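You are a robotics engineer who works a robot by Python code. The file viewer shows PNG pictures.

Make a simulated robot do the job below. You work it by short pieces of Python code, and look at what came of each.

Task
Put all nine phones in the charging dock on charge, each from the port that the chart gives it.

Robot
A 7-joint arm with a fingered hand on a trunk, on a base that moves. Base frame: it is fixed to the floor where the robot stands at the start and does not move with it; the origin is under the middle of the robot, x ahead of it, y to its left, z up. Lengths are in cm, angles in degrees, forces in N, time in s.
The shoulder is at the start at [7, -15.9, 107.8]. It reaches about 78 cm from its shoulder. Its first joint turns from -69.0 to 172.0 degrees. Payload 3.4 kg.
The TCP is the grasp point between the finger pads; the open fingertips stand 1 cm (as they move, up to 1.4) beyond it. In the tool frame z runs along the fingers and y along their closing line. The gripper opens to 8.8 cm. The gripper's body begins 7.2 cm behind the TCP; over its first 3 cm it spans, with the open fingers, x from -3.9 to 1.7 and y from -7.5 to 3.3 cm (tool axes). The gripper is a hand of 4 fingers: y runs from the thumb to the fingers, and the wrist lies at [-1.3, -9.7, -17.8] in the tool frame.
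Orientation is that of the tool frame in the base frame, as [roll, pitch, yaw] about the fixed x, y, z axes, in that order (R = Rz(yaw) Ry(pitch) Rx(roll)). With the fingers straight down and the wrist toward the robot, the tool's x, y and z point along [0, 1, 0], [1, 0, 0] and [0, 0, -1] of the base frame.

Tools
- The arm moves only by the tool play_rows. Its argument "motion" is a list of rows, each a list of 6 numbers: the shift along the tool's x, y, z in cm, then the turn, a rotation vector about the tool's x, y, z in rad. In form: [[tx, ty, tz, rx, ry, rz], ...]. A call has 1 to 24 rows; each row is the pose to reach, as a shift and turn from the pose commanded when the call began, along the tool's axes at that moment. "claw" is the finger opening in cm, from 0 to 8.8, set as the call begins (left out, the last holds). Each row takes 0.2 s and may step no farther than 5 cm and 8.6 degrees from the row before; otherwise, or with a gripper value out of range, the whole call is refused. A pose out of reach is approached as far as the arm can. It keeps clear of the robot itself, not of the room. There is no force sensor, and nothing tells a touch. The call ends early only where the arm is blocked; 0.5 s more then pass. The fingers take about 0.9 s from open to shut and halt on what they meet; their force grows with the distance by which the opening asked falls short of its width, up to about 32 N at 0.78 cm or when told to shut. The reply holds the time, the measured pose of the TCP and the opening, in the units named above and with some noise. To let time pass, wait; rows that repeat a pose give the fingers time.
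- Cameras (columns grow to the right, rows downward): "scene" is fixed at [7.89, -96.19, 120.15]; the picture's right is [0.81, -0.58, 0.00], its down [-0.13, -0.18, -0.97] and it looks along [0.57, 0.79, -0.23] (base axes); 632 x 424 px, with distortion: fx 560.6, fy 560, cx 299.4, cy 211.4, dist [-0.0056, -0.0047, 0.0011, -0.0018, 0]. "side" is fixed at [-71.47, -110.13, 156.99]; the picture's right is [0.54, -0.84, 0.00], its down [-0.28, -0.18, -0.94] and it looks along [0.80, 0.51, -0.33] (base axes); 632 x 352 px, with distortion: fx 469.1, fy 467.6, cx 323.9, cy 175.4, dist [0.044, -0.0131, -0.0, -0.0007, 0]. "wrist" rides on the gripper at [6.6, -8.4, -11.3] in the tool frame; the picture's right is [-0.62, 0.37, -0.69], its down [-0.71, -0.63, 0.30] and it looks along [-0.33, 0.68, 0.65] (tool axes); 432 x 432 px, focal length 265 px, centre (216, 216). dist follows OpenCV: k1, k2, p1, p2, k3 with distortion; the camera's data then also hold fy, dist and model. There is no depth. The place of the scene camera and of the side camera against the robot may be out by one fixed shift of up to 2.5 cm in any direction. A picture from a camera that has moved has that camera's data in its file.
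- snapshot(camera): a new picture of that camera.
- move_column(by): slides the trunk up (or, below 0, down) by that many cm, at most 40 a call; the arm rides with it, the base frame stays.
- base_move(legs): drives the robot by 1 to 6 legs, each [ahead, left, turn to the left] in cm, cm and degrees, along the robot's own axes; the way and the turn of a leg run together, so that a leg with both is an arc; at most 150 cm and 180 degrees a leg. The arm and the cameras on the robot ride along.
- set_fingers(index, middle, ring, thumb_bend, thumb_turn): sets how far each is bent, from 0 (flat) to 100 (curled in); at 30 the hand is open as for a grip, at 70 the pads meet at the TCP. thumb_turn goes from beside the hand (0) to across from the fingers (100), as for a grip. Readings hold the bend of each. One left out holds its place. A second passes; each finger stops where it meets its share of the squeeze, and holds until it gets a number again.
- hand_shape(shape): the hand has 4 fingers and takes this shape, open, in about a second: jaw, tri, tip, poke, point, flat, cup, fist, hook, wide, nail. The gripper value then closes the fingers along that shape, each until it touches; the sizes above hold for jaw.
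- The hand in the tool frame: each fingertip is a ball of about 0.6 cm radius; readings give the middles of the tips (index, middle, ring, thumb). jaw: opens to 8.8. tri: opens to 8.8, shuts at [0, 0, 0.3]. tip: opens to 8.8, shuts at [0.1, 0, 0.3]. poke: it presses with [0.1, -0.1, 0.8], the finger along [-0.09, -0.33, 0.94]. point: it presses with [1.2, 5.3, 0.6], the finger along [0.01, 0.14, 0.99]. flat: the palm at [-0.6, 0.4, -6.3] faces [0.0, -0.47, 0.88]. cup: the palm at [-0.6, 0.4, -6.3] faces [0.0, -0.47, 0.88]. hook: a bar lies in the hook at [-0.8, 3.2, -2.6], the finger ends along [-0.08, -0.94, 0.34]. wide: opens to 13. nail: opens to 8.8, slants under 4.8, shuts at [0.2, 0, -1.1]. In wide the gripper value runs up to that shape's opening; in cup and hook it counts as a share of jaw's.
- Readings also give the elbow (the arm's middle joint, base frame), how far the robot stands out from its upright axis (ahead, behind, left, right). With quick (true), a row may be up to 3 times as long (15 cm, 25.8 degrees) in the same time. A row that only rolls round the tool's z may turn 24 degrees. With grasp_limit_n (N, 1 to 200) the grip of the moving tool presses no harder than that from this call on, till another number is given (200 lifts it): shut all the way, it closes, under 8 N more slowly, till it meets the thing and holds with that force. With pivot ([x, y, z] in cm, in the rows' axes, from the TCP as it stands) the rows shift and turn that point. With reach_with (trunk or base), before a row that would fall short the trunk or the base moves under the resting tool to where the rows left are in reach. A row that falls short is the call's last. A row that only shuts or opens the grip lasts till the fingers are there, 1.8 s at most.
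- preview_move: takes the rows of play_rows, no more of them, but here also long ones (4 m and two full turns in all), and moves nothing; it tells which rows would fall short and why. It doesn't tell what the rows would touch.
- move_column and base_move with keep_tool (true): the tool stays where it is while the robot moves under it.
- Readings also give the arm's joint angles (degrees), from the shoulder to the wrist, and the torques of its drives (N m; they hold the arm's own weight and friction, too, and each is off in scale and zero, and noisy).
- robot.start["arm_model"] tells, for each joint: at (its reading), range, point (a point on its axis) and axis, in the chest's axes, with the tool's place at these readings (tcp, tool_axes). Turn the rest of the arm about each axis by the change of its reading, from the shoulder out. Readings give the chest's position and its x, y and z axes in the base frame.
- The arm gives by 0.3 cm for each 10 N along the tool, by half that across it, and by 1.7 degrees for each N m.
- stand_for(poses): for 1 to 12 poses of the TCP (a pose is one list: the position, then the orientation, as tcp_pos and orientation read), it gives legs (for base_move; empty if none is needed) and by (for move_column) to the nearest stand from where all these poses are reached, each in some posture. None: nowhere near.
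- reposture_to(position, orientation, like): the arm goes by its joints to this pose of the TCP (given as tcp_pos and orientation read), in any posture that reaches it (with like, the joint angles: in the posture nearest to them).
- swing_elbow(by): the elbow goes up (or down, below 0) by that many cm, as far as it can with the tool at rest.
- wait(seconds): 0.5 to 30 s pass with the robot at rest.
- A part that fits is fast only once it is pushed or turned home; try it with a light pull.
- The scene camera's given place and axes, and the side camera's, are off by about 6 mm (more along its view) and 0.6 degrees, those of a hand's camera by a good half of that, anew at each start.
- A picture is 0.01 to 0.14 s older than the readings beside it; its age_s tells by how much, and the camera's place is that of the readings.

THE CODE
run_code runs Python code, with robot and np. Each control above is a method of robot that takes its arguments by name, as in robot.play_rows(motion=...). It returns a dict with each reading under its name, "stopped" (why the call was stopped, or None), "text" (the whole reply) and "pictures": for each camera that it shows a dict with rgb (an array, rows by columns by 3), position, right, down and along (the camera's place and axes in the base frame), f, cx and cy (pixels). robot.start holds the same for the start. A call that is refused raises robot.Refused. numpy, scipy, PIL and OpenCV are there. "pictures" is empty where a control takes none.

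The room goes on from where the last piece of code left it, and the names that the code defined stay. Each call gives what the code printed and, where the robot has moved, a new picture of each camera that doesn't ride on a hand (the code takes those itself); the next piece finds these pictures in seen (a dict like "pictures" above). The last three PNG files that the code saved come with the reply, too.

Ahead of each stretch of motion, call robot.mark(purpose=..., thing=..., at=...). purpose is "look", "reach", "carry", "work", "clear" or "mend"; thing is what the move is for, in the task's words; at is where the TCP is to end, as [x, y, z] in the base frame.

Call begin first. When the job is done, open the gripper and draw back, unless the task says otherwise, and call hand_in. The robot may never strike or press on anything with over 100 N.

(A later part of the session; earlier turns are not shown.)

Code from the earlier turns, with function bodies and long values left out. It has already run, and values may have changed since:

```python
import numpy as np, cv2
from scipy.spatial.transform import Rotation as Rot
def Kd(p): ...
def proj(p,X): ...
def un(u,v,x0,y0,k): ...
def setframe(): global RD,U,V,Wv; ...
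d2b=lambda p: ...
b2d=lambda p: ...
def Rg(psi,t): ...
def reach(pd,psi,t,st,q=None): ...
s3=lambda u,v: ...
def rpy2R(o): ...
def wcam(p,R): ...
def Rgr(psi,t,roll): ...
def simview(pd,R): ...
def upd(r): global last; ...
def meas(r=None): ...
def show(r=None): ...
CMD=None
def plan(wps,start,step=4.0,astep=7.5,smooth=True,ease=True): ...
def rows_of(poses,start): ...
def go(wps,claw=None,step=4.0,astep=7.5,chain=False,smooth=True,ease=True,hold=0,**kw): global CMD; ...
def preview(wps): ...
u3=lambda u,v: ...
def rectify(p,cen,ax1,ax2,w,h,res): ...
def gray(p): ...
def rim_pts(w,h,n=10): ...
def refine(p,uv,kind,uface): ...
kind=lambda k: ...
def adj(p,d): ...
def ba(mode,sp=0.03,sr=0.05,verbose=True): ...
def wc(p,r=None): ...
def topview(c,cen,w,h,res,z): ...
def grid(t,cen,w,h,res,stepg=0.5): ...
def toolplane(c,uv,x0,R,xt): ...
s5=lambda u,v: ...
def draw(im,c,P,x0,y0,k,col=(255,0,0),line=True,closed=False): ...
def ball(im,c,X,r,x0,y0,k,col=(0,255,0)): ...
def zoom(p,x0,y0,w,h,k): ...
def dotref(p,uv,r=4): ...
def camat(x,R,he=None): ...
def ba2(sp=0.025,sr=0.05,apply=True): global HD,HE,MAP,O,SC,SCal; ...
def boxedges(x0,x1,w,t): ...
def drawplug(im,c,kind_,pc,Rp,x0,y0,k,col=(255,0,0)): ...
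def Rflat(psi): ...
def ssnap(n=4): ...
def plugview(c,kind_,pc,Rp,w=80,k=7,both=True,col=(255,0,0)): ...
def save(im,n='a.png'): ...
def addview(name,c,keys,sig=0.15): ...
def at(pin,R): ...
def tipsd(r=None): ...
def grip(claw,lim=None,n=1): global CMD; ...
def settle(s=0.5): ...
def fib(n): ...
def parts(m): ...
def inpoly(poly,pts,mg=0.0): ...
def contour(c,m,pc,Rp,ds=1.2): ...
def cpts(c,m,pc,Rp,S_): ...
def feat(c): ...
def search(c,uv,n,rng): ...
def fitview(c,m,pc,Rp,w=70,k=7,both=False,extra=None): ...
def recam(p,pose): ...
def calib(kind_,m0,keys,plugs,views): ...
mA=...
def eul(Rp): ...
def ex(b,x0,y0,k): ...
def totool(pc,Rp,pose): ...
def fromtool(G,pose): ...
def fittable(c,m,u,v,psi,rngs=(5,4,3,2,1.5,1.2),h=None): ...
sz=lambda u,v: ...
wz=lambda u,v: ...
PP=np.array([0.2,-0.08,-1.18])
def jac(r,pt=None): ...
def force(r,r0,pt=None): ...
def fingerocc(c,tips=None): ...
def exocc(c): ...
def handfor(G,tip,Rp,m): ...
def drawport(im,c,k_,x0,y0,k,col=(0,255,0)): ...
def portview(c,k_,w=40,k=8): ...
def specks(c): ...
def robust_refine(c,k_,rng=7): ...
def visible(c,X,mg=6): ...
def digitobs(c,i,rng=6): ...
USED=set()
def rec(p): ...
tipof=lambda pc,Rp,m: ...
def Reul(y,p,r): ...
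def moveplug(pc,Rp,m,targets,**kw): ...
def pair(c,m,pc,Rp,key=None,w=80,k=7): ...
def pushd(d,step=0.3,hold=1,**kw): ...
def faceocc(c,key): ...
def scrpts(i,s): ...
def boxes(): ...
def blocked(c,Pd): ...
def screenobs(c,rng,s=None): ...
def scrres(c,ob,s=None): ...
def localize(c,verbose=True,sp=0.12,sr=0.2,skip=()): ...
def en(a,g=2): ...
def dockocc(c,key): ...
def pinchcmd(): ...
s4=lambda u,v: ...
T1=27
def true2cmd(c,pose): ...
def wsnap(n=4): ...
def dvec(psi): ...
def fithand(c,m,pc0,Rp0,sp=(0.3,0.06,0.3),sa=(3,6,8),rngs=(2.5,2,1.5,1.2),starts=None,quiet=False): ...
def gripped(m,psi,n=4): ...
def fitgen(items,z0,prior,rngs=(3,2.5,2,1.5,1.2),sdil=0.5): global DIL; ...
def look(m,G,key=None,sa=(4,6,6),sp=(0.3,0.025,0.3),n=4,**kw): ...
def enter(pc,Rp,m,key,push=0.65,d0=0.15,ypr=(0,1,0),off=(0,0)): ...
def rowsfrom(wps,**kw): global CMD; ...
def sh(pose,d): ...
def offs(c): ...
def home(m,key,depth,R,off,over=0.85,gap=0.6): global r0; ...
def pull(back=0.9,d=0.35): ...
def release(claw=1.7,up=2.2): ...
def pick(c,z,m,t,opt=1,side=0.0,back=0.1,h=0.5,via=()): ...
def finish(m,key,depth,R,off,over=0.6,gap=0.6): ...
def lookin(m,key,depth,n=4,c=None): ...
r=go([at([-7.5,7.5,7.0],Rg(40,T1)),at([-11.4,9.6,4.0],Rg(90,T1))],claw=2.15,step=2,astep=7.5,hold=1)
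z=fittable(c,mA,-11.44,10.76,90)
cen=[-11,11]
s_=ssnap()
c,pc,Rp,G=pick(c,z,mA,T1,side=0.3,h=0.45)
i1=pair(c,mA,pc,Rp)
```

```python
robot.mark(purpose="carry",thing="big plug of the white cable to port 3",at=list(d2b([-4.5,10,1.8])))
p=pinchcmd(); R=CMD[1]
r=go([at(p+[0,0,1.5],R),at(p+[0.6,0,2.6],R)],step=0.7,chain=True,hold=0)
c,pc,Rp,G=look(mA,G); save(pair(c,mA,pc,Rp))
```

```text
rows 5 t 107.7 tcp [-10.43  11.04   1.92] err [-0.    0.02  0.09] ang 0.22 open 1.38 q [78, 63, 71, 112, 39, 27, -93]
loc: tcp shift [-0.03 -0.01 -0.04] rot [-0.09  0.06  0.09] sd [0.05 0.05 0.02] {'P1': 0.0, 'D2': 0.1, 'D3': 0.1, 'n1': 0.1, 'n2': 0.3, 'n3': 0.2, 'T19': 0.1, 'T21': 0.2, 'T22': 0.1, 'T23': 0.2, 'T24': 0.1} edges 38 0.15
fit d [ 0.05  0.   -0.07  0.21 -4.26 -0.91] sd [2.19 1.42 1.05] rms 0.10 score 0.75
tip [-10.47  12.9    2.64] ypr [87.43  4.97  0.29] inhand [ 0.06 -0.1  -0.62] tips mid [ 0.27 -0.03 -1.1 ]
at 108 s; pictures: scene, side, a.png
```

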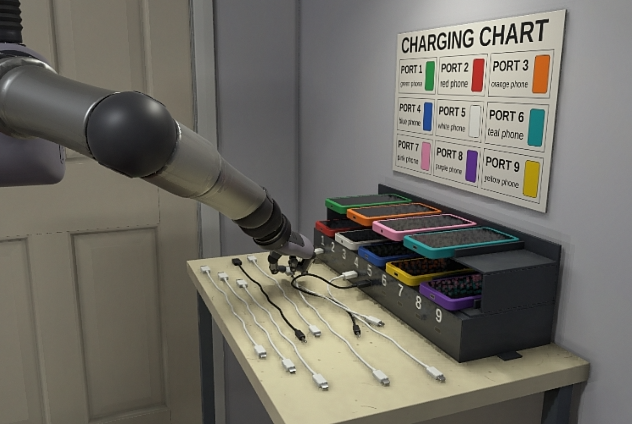

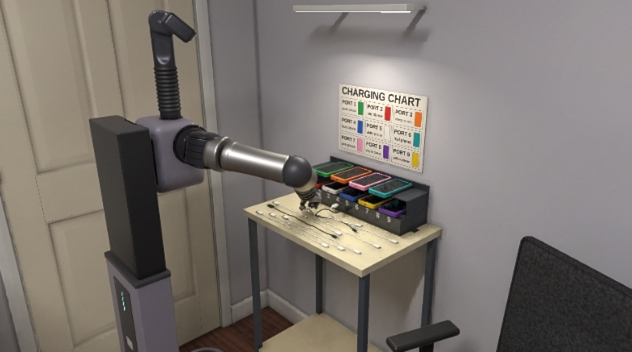

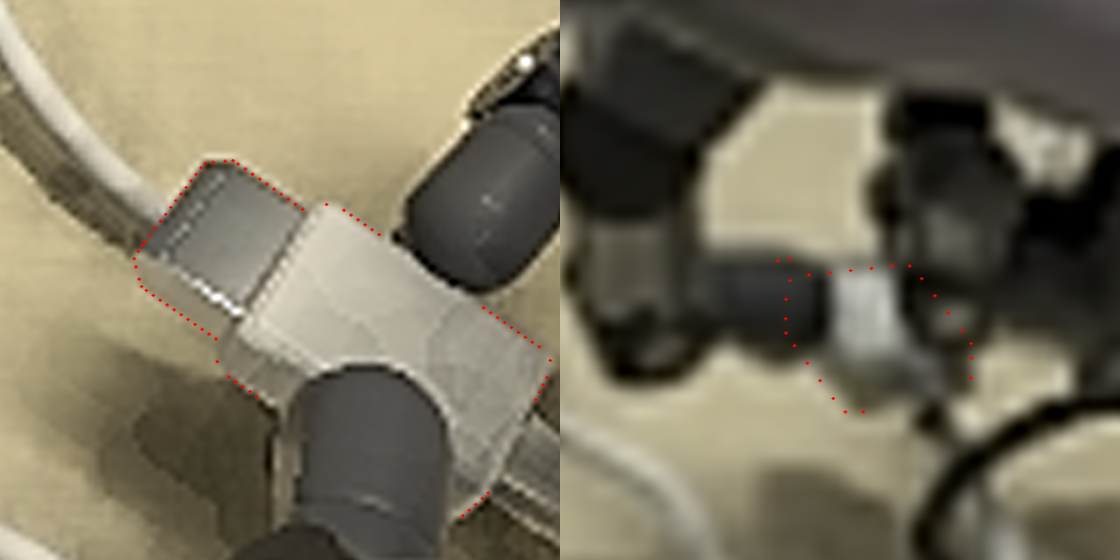

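```python
G=(np.array([G[0][0],-0.07,G[0][2]+0.04]),G[1])
w=[at([-8.5,10.6,4.0],Rg(55,T1)),handfor(G,[-2.6,10,2.65],Reul(-1.5,7,0),mA)]
r=go(w,step=1.5,astep=7.5,hold=1,chain=True); r0=r
c,pc,Rp,G=look(mA,G); s_=ssnap(); save(np.hstack([pair(c,mA,pc,Rp,'D3'),zoom(s_,240,230,187,140,4)]))
def tilt(R): return np.degrees(np.arcsin(abs(R[2,0])))
print(tilt(c['pose'][1]))
```

```text
rows 13 t 110.7 tcp [-4.33 10.03  1.9 ] err [0.14 0.04 0.04] ang 0.44 open 1.32 q [63, 29, 93, 92, 26, 104, -19]
loc: tcp shift [-0.15 -0.01  0.03] rot [-0.17 -0.1   0.3 ] sd [0.01 0.02 0.01] {'D2': 0.1, 'P2': 0.0, 'D3': 0.3, 'n2': 0.8} edges 64 0.16
fit d [ 0.02 -0.   -0.08 -0.79 -3.15  1.41] sd [2.37 1.67 1.2 ] rms 0.21 score 0.65
tip [-2.59 10.08  2.74] ypr [-0.14  9.71 -1.33] inhand [ 0.05 -0.07 -0.49] tips mid [ 0.24 -0.09 -1.15]
28.691576492811947
at 111 s; pictures: scene, side, a.png
```

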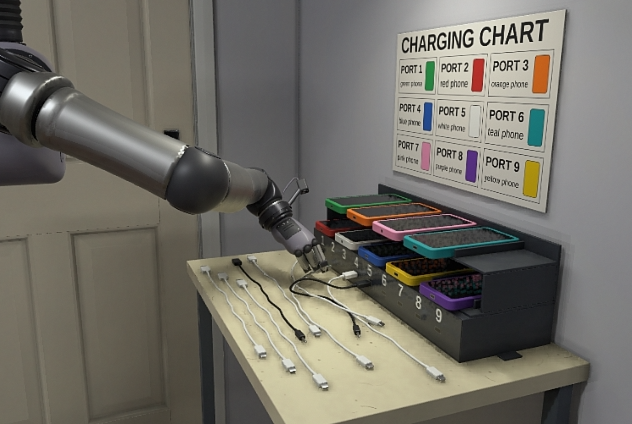

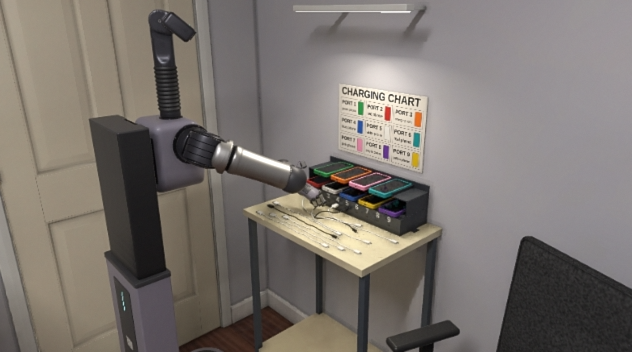

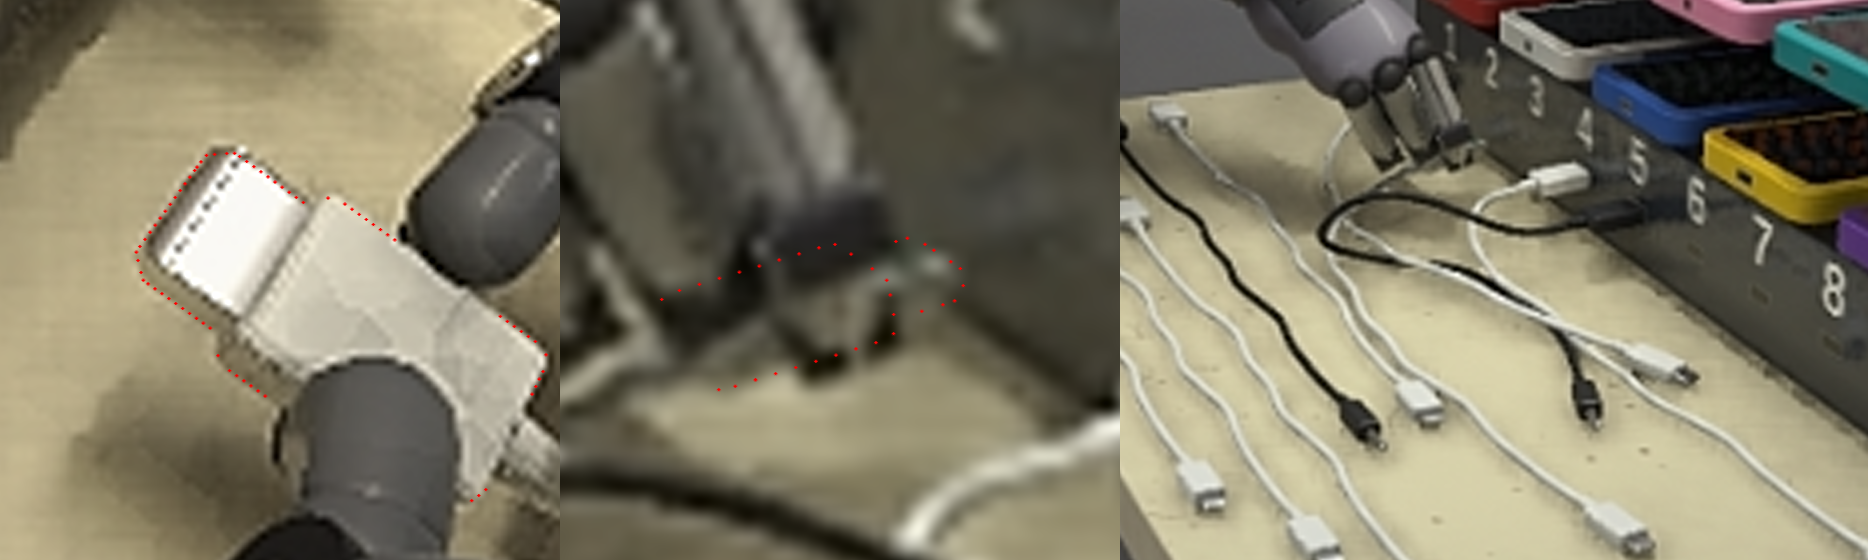

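```python
robot.mark(purpose="work",thing="big plug of the white cable into port 3",at=list(d2b([-2.5,10,1.6])))
OFF=offs(c); print(OFF)
ok=enter(pc,Rp,mA,'D3',push=0.7,ypr=(0,4.5,-0.5))
c,pc,Rp,G1=lookin(mA,'D3',[0.0,0.3,0.55]); s_=ssnap(); save(np.hstack([pair(c,mA,pc,Rp,'D3'),zoom(s_,290,175,56,56,10)]))
```

```text
[ 0.   -0.04 -0.07]
rows 6 t 112.2 tcp [-1.83  9.84  1.82] err [-0.03 -0.07 -0.01] ang 0.42 open 1.32 q [65, 26, 94, 82, 31, 100, -26]
mouth F [-1.78 -0.27  0.49]
rows 5 t 113.4 tcp [-1.47  9.81  1.88] err [-0.37 -0.1   0.05] ang 0.45 open 1.07 q [66, 25, 94, 80, 31, 100, -27]
F [-9.25 -1.29  1.46] res 2.4
loc: tcp shift [ 0.01 -0.   -0.  ] rot [-0.02  0.01  0.02] sd [0.07 0.08 0.09]  edges 8 0.05
depth -0.10 tip [-0.1   9.99  2.55] ypr [ 3.29 -2.12  0.2 ] inhand [-0.38 -0.08 -0.99] score 0.17
at 113 s; pictures: scene, side, a.png
```

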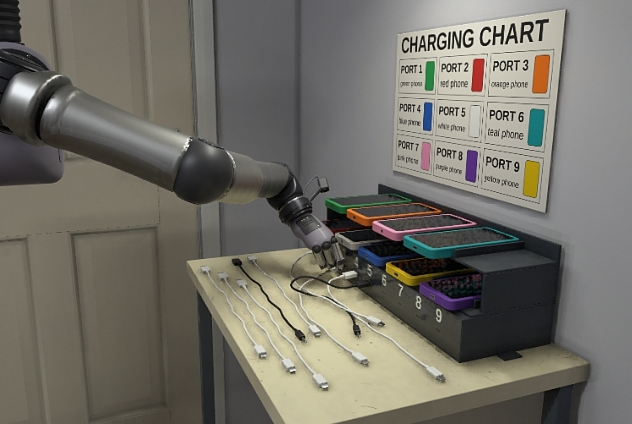

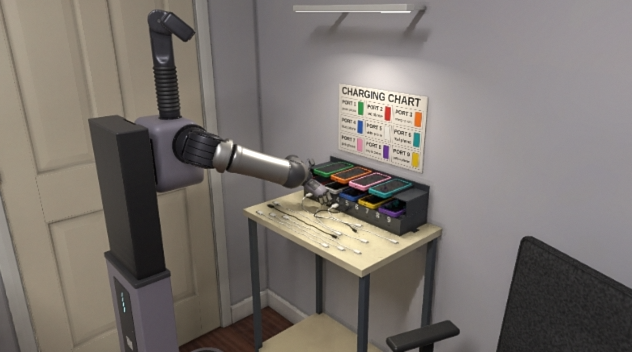

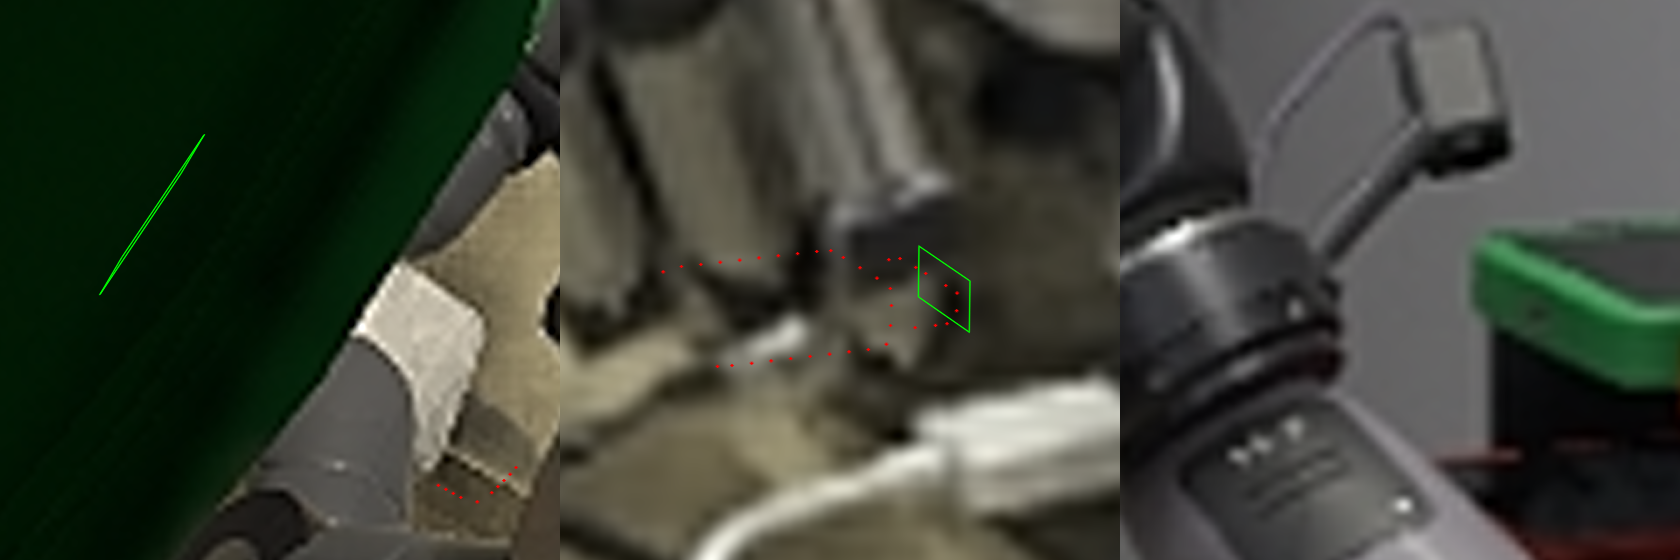

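```python
c=fingerocc(c); a=c['f32']; msk=((a[...,1]>1.5*a[...,0])&(a[...,1]>8)).astype(np.uint8); cn,_=cv2.findContours(cv2.dilate(msk,np.ones((3,3))),cv2.RETR_EXTERNAL,cv2.CHAIN_APPROX_SIMPLE); c['occ'].append(max(cn,key=cv2.contourArea).reshape(-1,2).astype(float))
c,pc,Rp,G1=lookin(mA,'D3',[0.0,0.3,0.55],c=c); save(fitview(c,mA,pc,Rp,70,8,True))
```

```text
depth 0.49 tip [ 0.49 10.    2.55] ypr [-0.62  1.87  0.37] inhand [ 0.09 -0.23 -0.61] score 0.53
at 113 s; pictures: a.png
```

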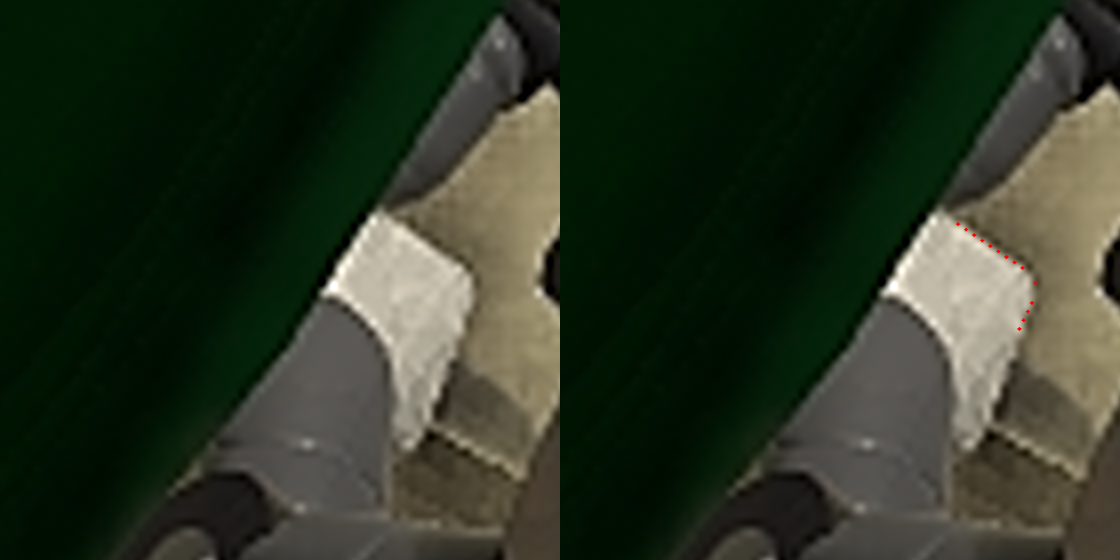

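```python
c,pc,Rp=finish(mA,'D3',0.45,Rg(0,29),OFF+[0,-0.05,0.1],over=0.65)
s_=ssnap(); save(np.hstack([zoom(s_,190,190,280,216,3),zoom(c,0,0,432,432,1.5)]),'b.png')
```

```text
rows 3 t 114.6 tcp [-3.23  9.97  1.6 ] err [-0.01  0.14  0.08] ang 0.11 open 2.01 q [63, 28, 94, 88, 26, 102, -21]
pressed F [-0.23 -0.74  0.02] lag [-0.08 -0.    0.2 ] open 0.57
loc: tcp shift [ 0.11  0.09 -0.13] rot [-0.3   0.05 -0.21] sd [0.01 0.02 0.02] {'P2': 0.1} edges 50 0.10
depth 0.91 tip [ 0.91 10.01  2.53] ypr [ 0.72 -0.33  0.62] inhand [ 0.98 -0.06 -0.54] score 0.29
pull F [ 0.73 -0.28 -0.89] open 0.02
loc: tcp shift [ 0.03  0.12 -0.1 ] rot [-0.22  0.3  -0.17] sd [0.01 0.01 0.01] {'P2': 0.1} edges 64 0.15
depth 0.61 tip [ 0.61 10.08  2.58] ypr [-0.18  7.25  1.76] inhand [ 1.64 -0.11  0.04] score 0.53
at 120 s; pictures: scene, side, a.png, b.png
```

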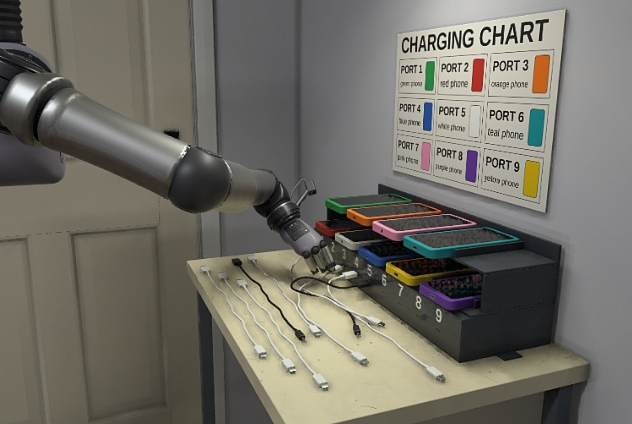

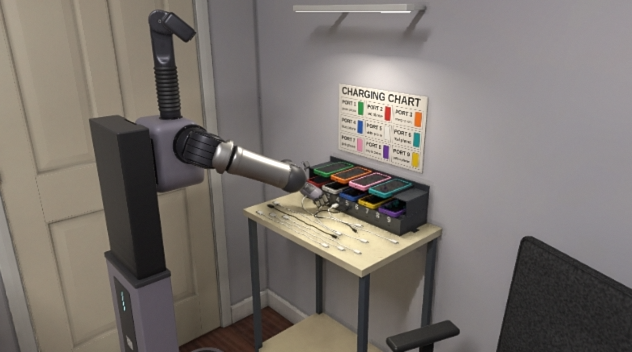

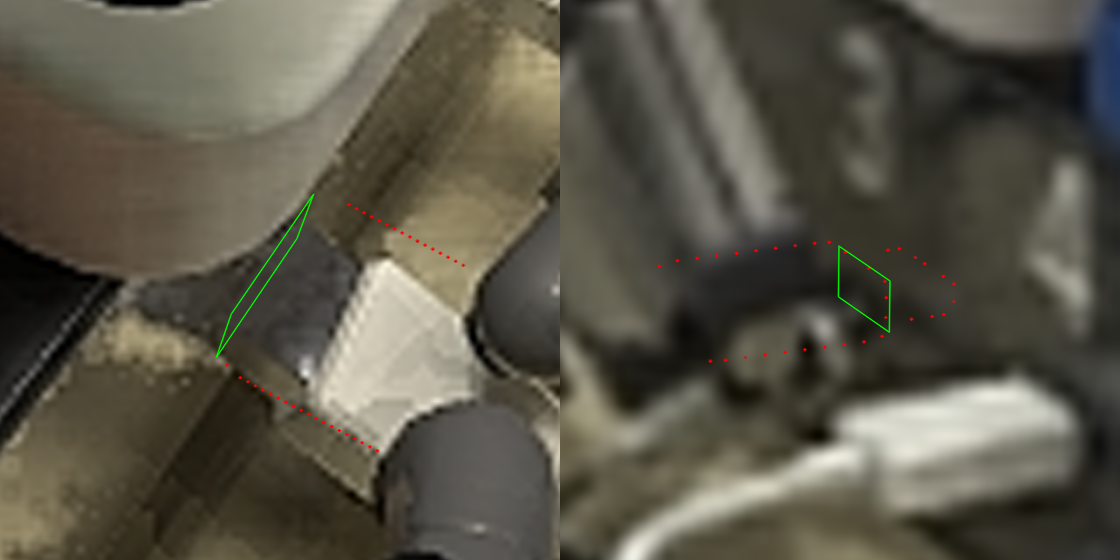

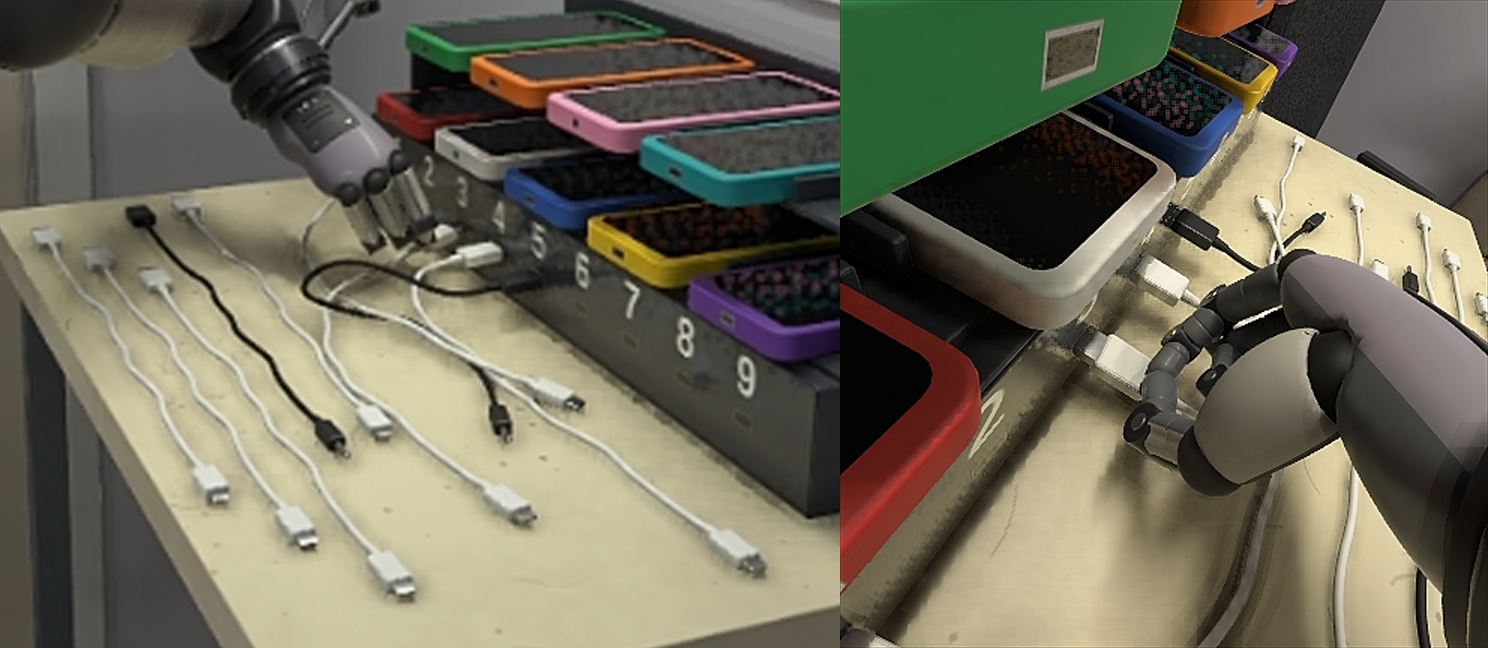

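```python
USED.discard('D3')
c=faceocc(fingerocc(localize(wsnap())),'D3')
def lookin(m,key,depth,n=4,c=None,pits=(0,-7,7,14),sa=8):
    "plug known to sit in the socket: fit its depth"
    if c is None: c=dockocc(faceocc(fingerocc(localize(wsnap(n))),key),key)
    P=MAP[key]; best=None; piv=d2b(P)
    for d in np.atleast_1d(depth):
        pc0=d2b(P+[d-m['l']-m['L']/2,0,0])
        def items(z):
            dR=Rot.from_rotvec(np.radians(z[3:])@RD.T).as_matrix(); return [(c,m,piv+dR@(pc0-piv)+RD@z[:3],dR@RD)]
        for pit in pits:
            z,sd_,rms,dat=fitgen(items,np.array([0,0,-pit*0.004,0,-pit,0.]),lambda z:np.r_[z[:3]/np.array([0.4,0.08,0.08]),z[3:]/np.array([5,sa,6])],(3,2,1.5,1.2))
            _,_,pc,Rp=items(z)[0]; S_,tg,w=dat[0]; e=((cpts(c,m,pc,Rp,S_)-tg)*S_[:,4:6]).sum(1); sc=(np.sqrt(w)*np.exp(-(e/0.5)**2)).sum()/(len(w)+10)
            if best is None or sc>best[0]: best=(sc,pc,Rp)
    global SCORE
    SCORE,pc,Rp=best; G2=totool(pc,Rp,c['pose']); print('depth %.2f'%(tipof(pc,Rp,m)[0]-P[0]),'tip',tipof(pc,Rp,m),'ypr',eul(Rp),'rear',b2d(pc-Rp[:,0]*m['L']/2),'score %.2f'%SCORE); return c,pc,Rp,G2
c,pc,Rp,G1=lookin(mA,'D3',[0.0,0.25,0.5],c=c,pits=(0,8,16,24),sa=20); x,R=c['pose']; print(b2d(x+c['tips'][[0,3]]@R.T))
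s_=ssnap(); save(np.hstack([fitview(c,mA,pc,Rp,70,8,True),fitview(s_,mA,pc,Rp,35,16)]))
```

```text
loc: tcp shift [ 0.03  0.12 -0.1 ] rot [-0.22  0.31 -0.17] sd [0.01 0.01 0.01] {'P2': 0.1} edges 64 0.15
depth 0.21 tip [ 0.21 10.07  2.5 ] ypr [0.21 7.67 0.17] rear [-3.03 10.05  2.06] score 0.71
[[-3.15  9.48  2.7 ]
 [-3.38 10.5   2.75]]
at 120 s; pictures: a.png
```

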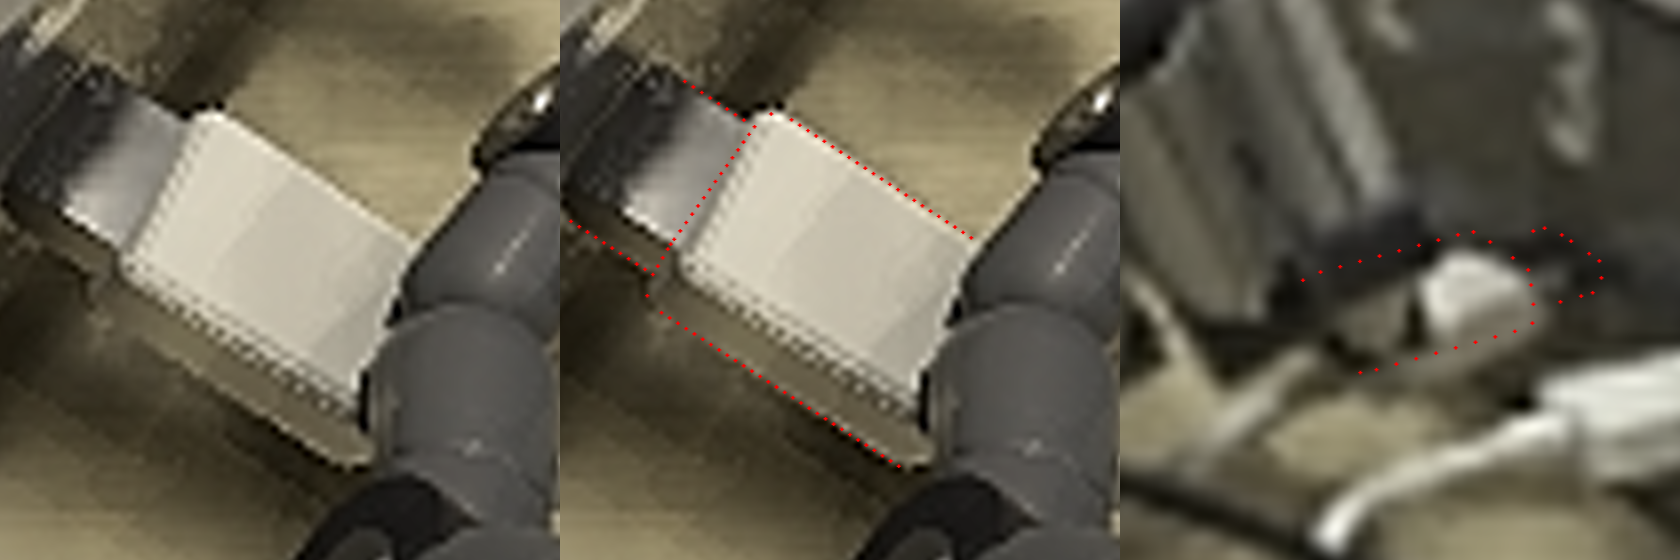

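```python
uv=proj(s_,pc)[0]; x0,y0=int(uv[0]-17.5),int(uv[1]-17.5)
s_['occ']=[np.array([un(a-1120,b,x0,y0,16) for a,b in[(1120,0),(1680,0),(1680,240),(1470,240),(1425,262),(1420,352),(1330,370),(1120,420)]])]
best=None
for dh in(0,-0.25,-0.4):
  for pit in(6,14,22):
    pc0=pc+RD@np.array([-0.05,-0.7*(-dh)*0.9,dh]); Rp0=Reul(0.6*(pit-7),pit,0)
    def items(z): 
        a=(pc0+RD@z[:3],Rp0@Rot.from_rotvec(np.radians(z[3:])).as_matrix()); return [(c,mA,*a),(s_,mA,*a)]
    z,sd_,rms,dat=fitgen(items,np.zeros(6),lambda z:np.r_[z[:3]/0.5,z[3:]/10],(2.5,1.5,1.2)); sc=0
    for (cc,_,p_,R_),(S_,tg,w) in zip(items(z),dat):
        e=((cpts(cc,mA,p_,R_,S_)-tg)*S_[:,4:6]).sum(1); sc+=(np.sqrt(w)*np.exp(-(e/0.5)**2)).sum()/(len(w)+10)
    print(dh,pit,tipof(p_,R_,mA),eul(R_),b2d(p_),'%.2f'%sc)
    if best is None or sc>best[0]: best=(sc,p_,R_)
_,pc,Rp=best
save(np.hstack([fitview(c,mA,pc,Rp,80,7,False,lambda b,x0,y0,k:drawport(b,c,'D3',x0,y0,k)),fitview(s_,mA,pc,Rp,28,20,True,lambda b,x0,y0,k:drawport(b,s_,'D3',x0,y0,k))]))
```

```text
0 6 [ 0.19 10.04  2.46] [ 2.88 11.48 -0.17] [-1.87  9.94  2.04] 1.07
0 14 [ 0.13 10.35  2.9 ] [ 3.98 12.9   1.02] [-1.92 10.21  2.43] 1.01
0 22 [ 0.1  10.18  2.65] [ 6.82 16.88  1.59] [-1.9   9.94  2.04] 1.03
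-0.25 6 [ 0.2  10.04  2.45] [ 3.08 11.83 -1.03] [-1.87  9.93  2.02] 1.10
-0.25 14 [ 0.17 10.08  2.51] [ 4.32 13.48 -1.02] [-1.87  9.92  2.02] 1.11
-0.25 22 [ 0.11 10.15  2.61] [ 6.45 16.44  0.1 ] [-1.91  9.93  2.01] 1.06
-0.4 6 [ 0.1  10.02  2.41] [ 2.89 11.38 -0.87] [-1.97  9.92  2.  ] 1.03
-0.4 14 [ 0.18 10.07  2.5 ] [ 4.18 13.37 -1.48] [-1.87  9.92  2.01] 1.11
-0.4 22 [ 0.11 10.15  2.61] [ 6.52 16.54 -0.31] [-1.9   9.92  2.01] 1.06
at 120 s; pictures: a.png
```

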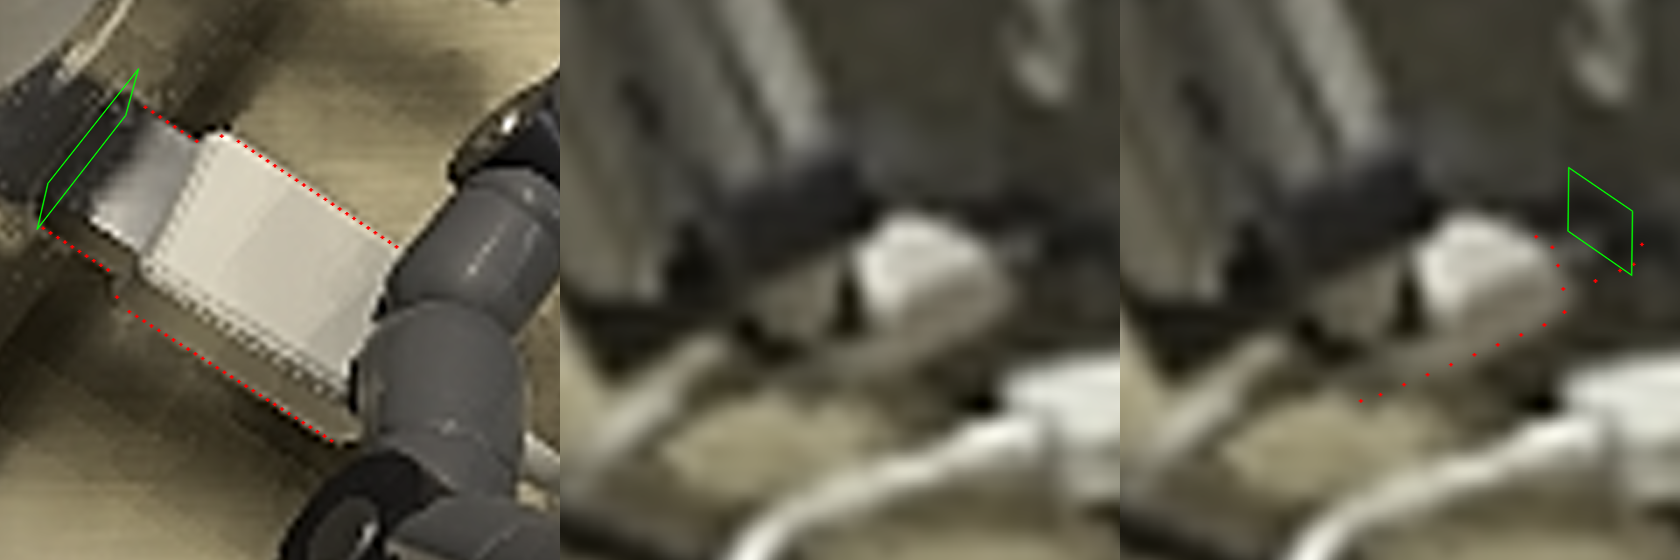

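```python
robot.mark(purpose="mend",thing="big plug of the white cable in port 3",at=list(d2b([-2,10,1.6])))
s=CMD; r=rowsfrom([s],claw=2.3)
r=go([true2cmd(c,at([-2.6,9.92,2.55],Rg(1,32))),true2cmd(c,at([-2.25,9.92,2.0],Rg(2,35)))],step=0.5,astep=3,chain=True,hold=1); r0=r
c=faceocc(fingerocc(localize(wsnap())),'D3'); c,pc,Rp,G1=lookin(mA,'D3',[0.0,0.2],c=c,pits=(8,16),sa=20); x,R=c['pose']; print(b2d(x+c['tips'][[0,3]]@R.T))
save(pair(c,mA,pc,Rp,'D3'))
```

```text
rows 4 t 121.6 tcp [-1.76  9.71  1.01] err [ 0.02 -0.01  0.12] ang 0.36 open 2.32 q [62, 28, 92, 87, 21, 98, -17]
loc: tcp shift [-0.07  0.15 -0.02] rot [ 0.06 -0.01  0.15] sd [0.03 0.02 0.03] {'n2': 1.7} edges 76 0.13
depth 0.23 tip [ 0.23 10.07  2.52] ypr [ 3.08 10.05 -0.88] rear [-2.99  9.9   1.95] score 0.66
[[-2.25  8.08  2.02]
 [-2.37 11.69  2.02]]
at 122 s; pictures: scene, side, a.png
```

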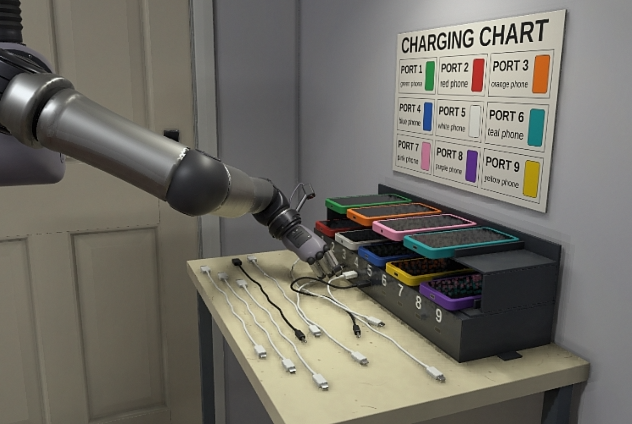

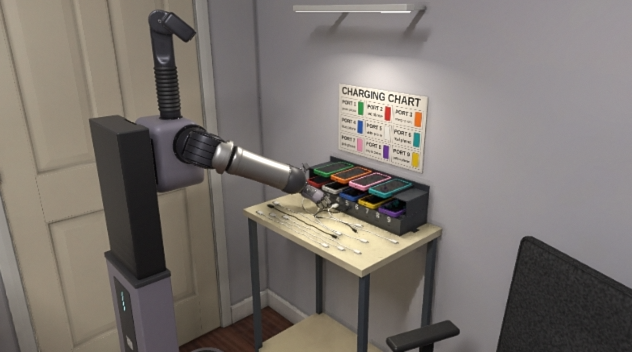

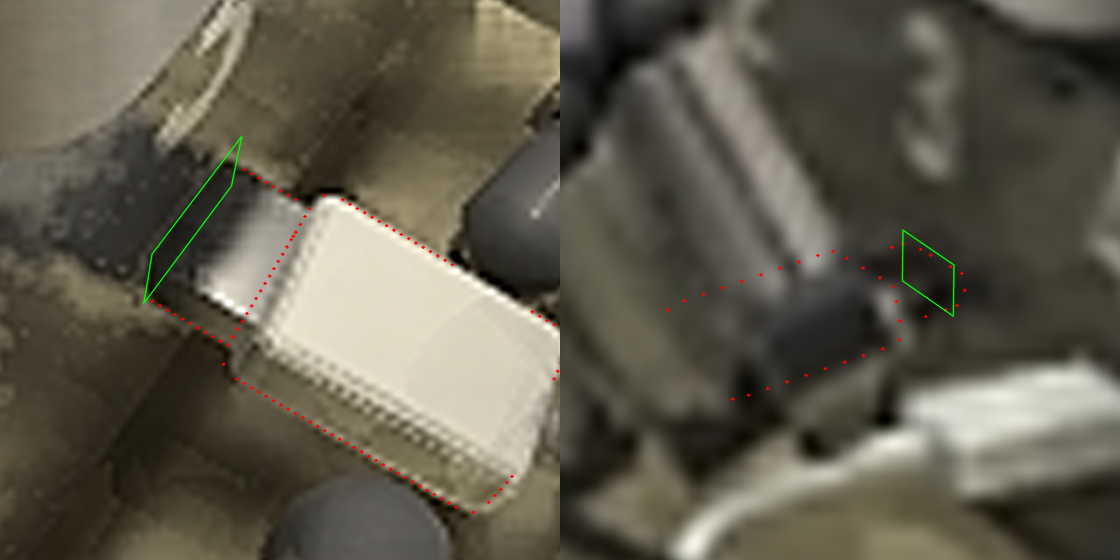

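```python
r=grip(0,8,n=1); p=pinchcmd()
r=go([at(p+[0.05,0.1,0.52],Rg(0,30))],step=0.25,astep=2,chain=True); print(force(r,r0,PP))
r=pushd([1.15,0,0],step=0.25,hold=1,claw=0,grasp_limit_n=32)
c,pc,Rp,G1=lookin(mA,'D3',[0.3,0.6,0.9]); x,R=c['pose']; print(b2d(x+c['tips'][[0,3]]@R.T)); save(pair(c,mA,pc,Rp,'D3'))
```

```text
grip t 123.0 None open 1.22 tips [0.28, 0.99, -1.09] [0.21, -1.38, -1.19] dock [[-2.11, 8.68, 2.07], [-2.3, 11.04, 2.11]]
rows 3 t 124.0 tcp [-1.82  9.8   1.5 ] err [ 0.   -0.    0.13] ang 0.26 open 1.19 q [64, 26, 93, 84, 26, 100, -21]
(array([ 0.48, -0.78, -1.24]), np.float64(3.300517555216123))
rows 6 t 125.3 tcp [-1.49  9.9   1.4 ] err [-0.82  0.1   0.03] ang 0.33 open 0.85 q [64, 25, 93, 82, 26, 99, -21]
F [-14.69   0.19  -1.96] res 3.4
loc: tcp shift [ 0.16 -0.09 -0.08] rot [-0.25  0.   -0.3 ] sd [0.01 0.02 0.02] {'P2': 0.0} edges 44 0.07
depth 0.36 tip [ 0.36 10.07  2.52] ypr [1.99 2.12 0.1 ] rear [-2.91  9.95  2.4 ] score 0.48
[[-1.69  8.94  2.46]
 [-2.06 10.98  2.33]]
at 125 s; pictures: scene, side, a.png
```

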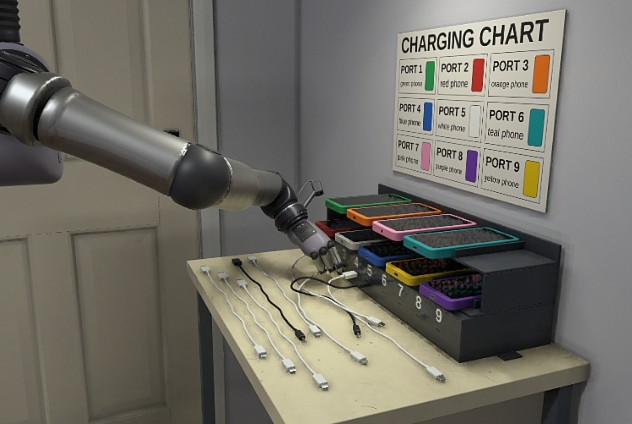

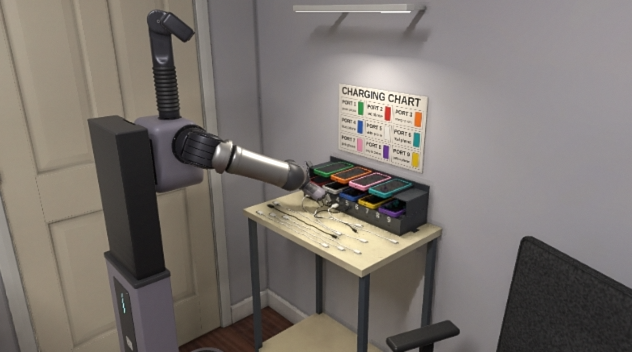

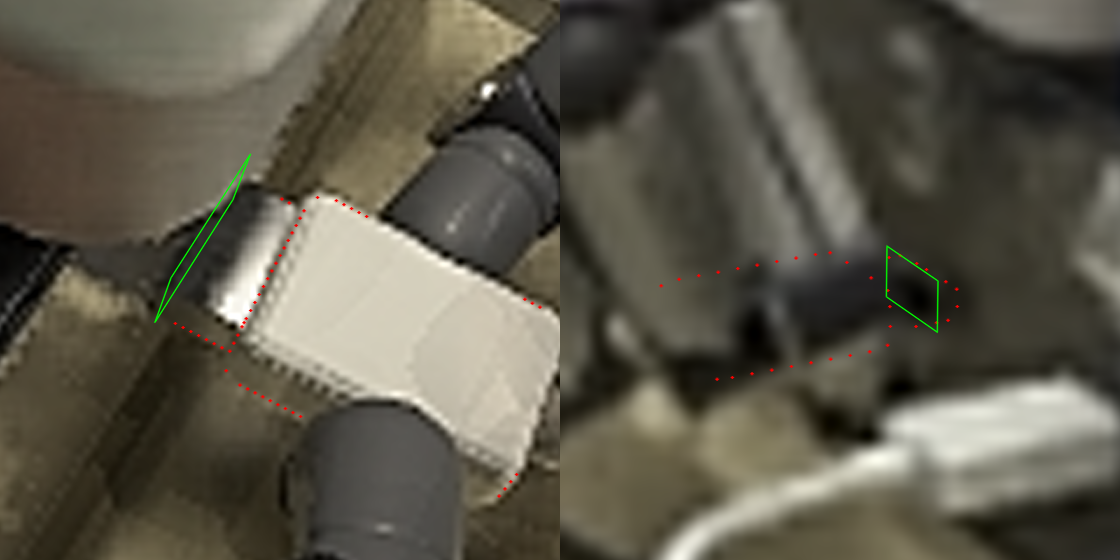

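```python
s=CMD; r=rowsfrom([sh(s,[0,0.05,0.15]),sh(s,[0,0.15,0.25]),sh(s,[0,0.25,0.25]),sh(s,[0,0.25,0.25])]); print(force(r,r0,PP),(meas()[0]-CMD[0])@RD)
c,pc,Rp,G1=lookin(mA,'D3',[0.3,0.6,0.9]); x,R=c['pose']; print(b2d(x+c['tips'][[0,3]]@R.T),b2d(c['position'])); s_=ssnap(); save(np.hstack([pair(c,mA,pc,Rp,'D3'),zoom(s_,290,175,56,56,10)]))
```

```text
(array([-14.48,  -1.58,  -5.82]), np.float64(2.3302158429885877)) [-0.57 -0.2  -0.11]
loc: tcp shift [-0.05  0.22  0.02] rot [ 0.1   0.59 -0.41] sd [0.01 0.02 0.02] {'P2': 0.1} edges 45 0.03
depth 0.35 tip [ 0.35 10.1   2.49] ypr [2.33 1.67 0.19] rear [-2.92  9.97  2.39] score 0.55
[[-1.59  9.02  2.66]
 [-2.02 11.23  2.55]] [-1.5  18.6  14.46]
at 126 s; pictures: scene, side, a.png
```

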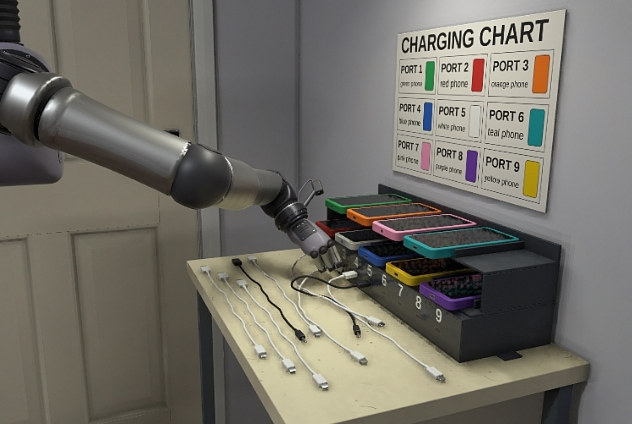

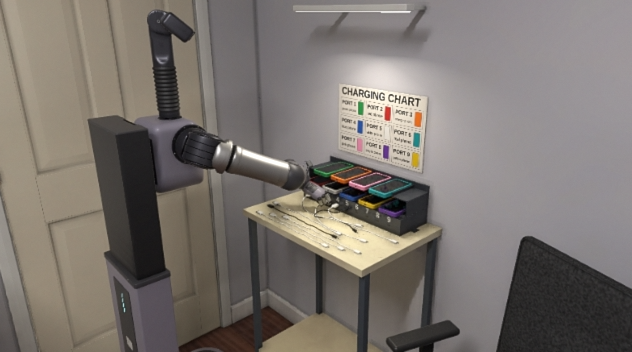

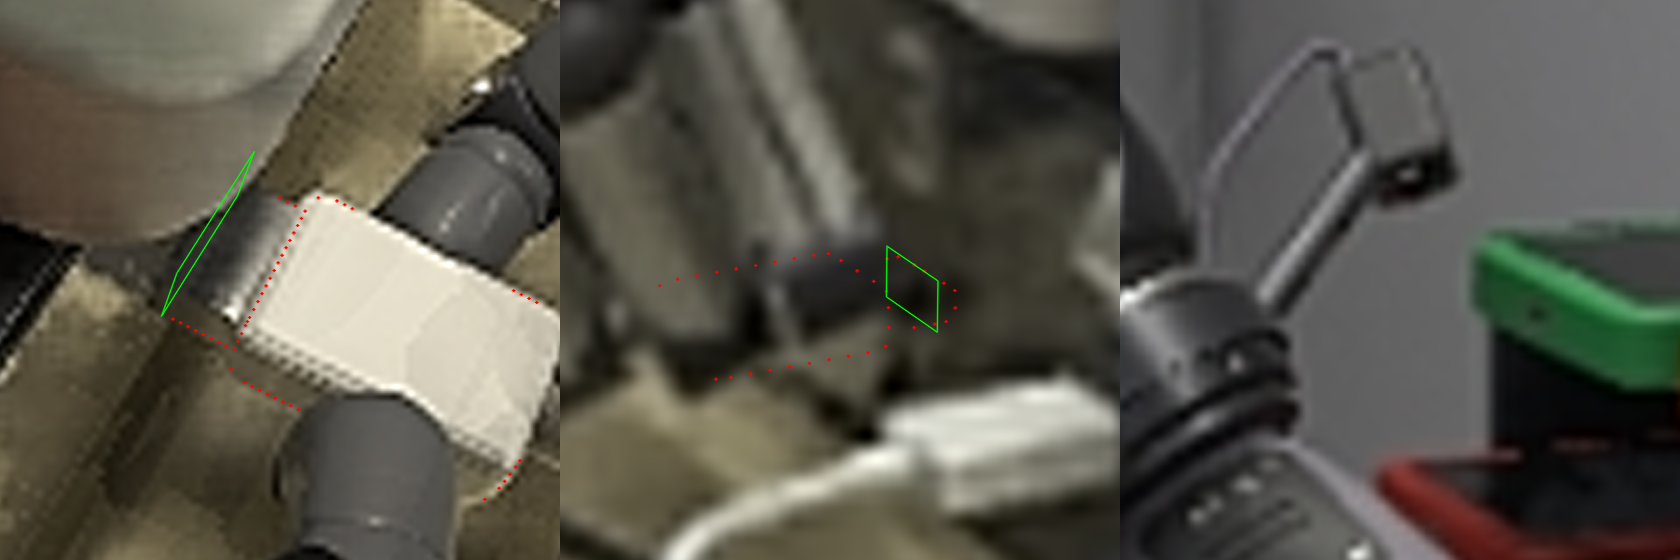

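```python
p=pinchcmd()
r=go([at(p+[-0.55,-0.08,-0.22],Rg(-4,30)),at(p+[-0.15,-0.05,-0.22],Rg(-9,30))],step=0.3,astep=2.5,chain=True,hold=2,claw=0,grasp_limit_n=16); print(force(r,r0,PP))
c,pc,Rp,G1=lookin(mA,'D3',[0.3,0.6,0.9]); x,R=c['pose']; print(b2d(x+c['tips'][[0,3]]@R.T),b2d(c['position'])); save(pair(c,mA,pc,Rp,'D3'))
```

```text
rows 7 t 127.7 tcp [-1.08 10.1   1.51] err [-0.24  0.16  0.11] ang 0.06 open 0.82 q [63, 20, 96, 75, 26, 104, -18]
(array([-4.9 ,  0.07, -0.9 ]), np.float64(2.5517081500338645))
loc: tcp shift [ 0.03 -0.   -0.  ] rot [ 0.01 -0.02  0.06] sd [0.04 0.11 0.12]  edges 3 0.19
depth 0.30 tip [ 0.3  10.    2.54] ypr [ 0. -0.  0.] rear [-2.97 10.    2.54] score 0.00
[[-1.49  9.21  2.43]
 [-1.48 11.46  2.55]] [ 0.15 18.59 14.41]
at 128 s; pictures: scene, side, a.png
```

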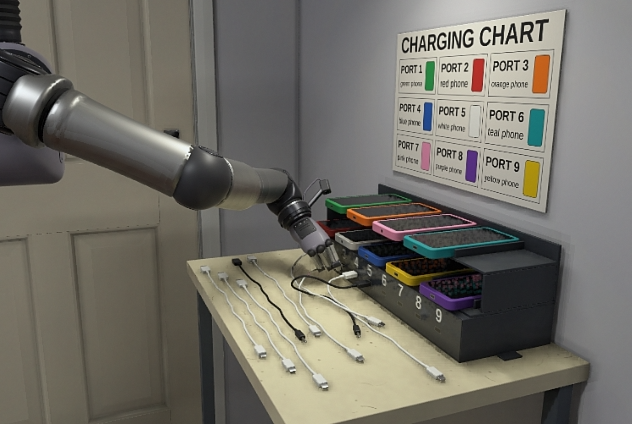

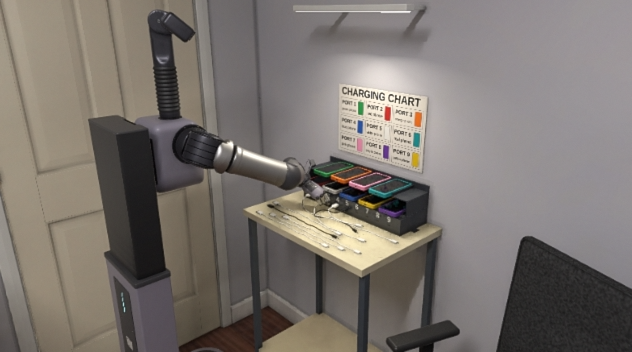

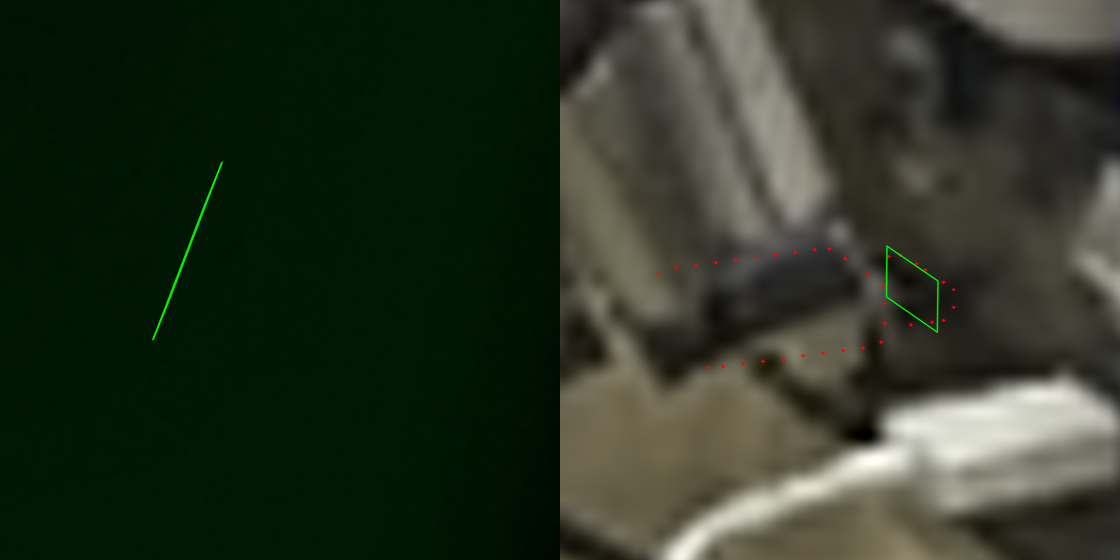

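```python
p=pinchcmd()
r=go([at(p+[0,-0.15,0],Rg(-3,35))],step=0.3,astep=2.5,chain=True,hold=1); print(force(r,r0,PP))
c,pc,Rp,G1=lookin(mA,'D3',[0.3,0.6,0.9]); x,R=c['pose']; print(b2d(x+c['tips'][[0,3]]@R.T),b2d(c['position'])); save(pair(c,mA,pc,Rp,'D3'))
```

```text
rows 5 t 128.8 tcp [-1.08  9.84  1.61] err [-0.35  0.01  0.17] ang 0.33 open 0.83 q [63, 24, 93, 82, 22, 100, -16]
(array([-5.78,  0.68, -1.46]), np.float64(1.3981221323003767))
loc: tcp shift [ 0.19  0.21 -0.02] rot [ 0.2   0.26 -0.51] sd [0.01 0.02 0.02] {'P2': 0.0} edges 45 0.06
depth 0.56 tip [ 0.56 10.05  2.53] ypr [-1.15  2.81  0.25] rear [-2.71 10.12  2.37] score 0.53
[[-1.44  9.18  2.53]
 [-1.54 11.36  2.58]] [-1.71 18.62 14.48]
at 129 s; pictures: scene, side, a.png
```

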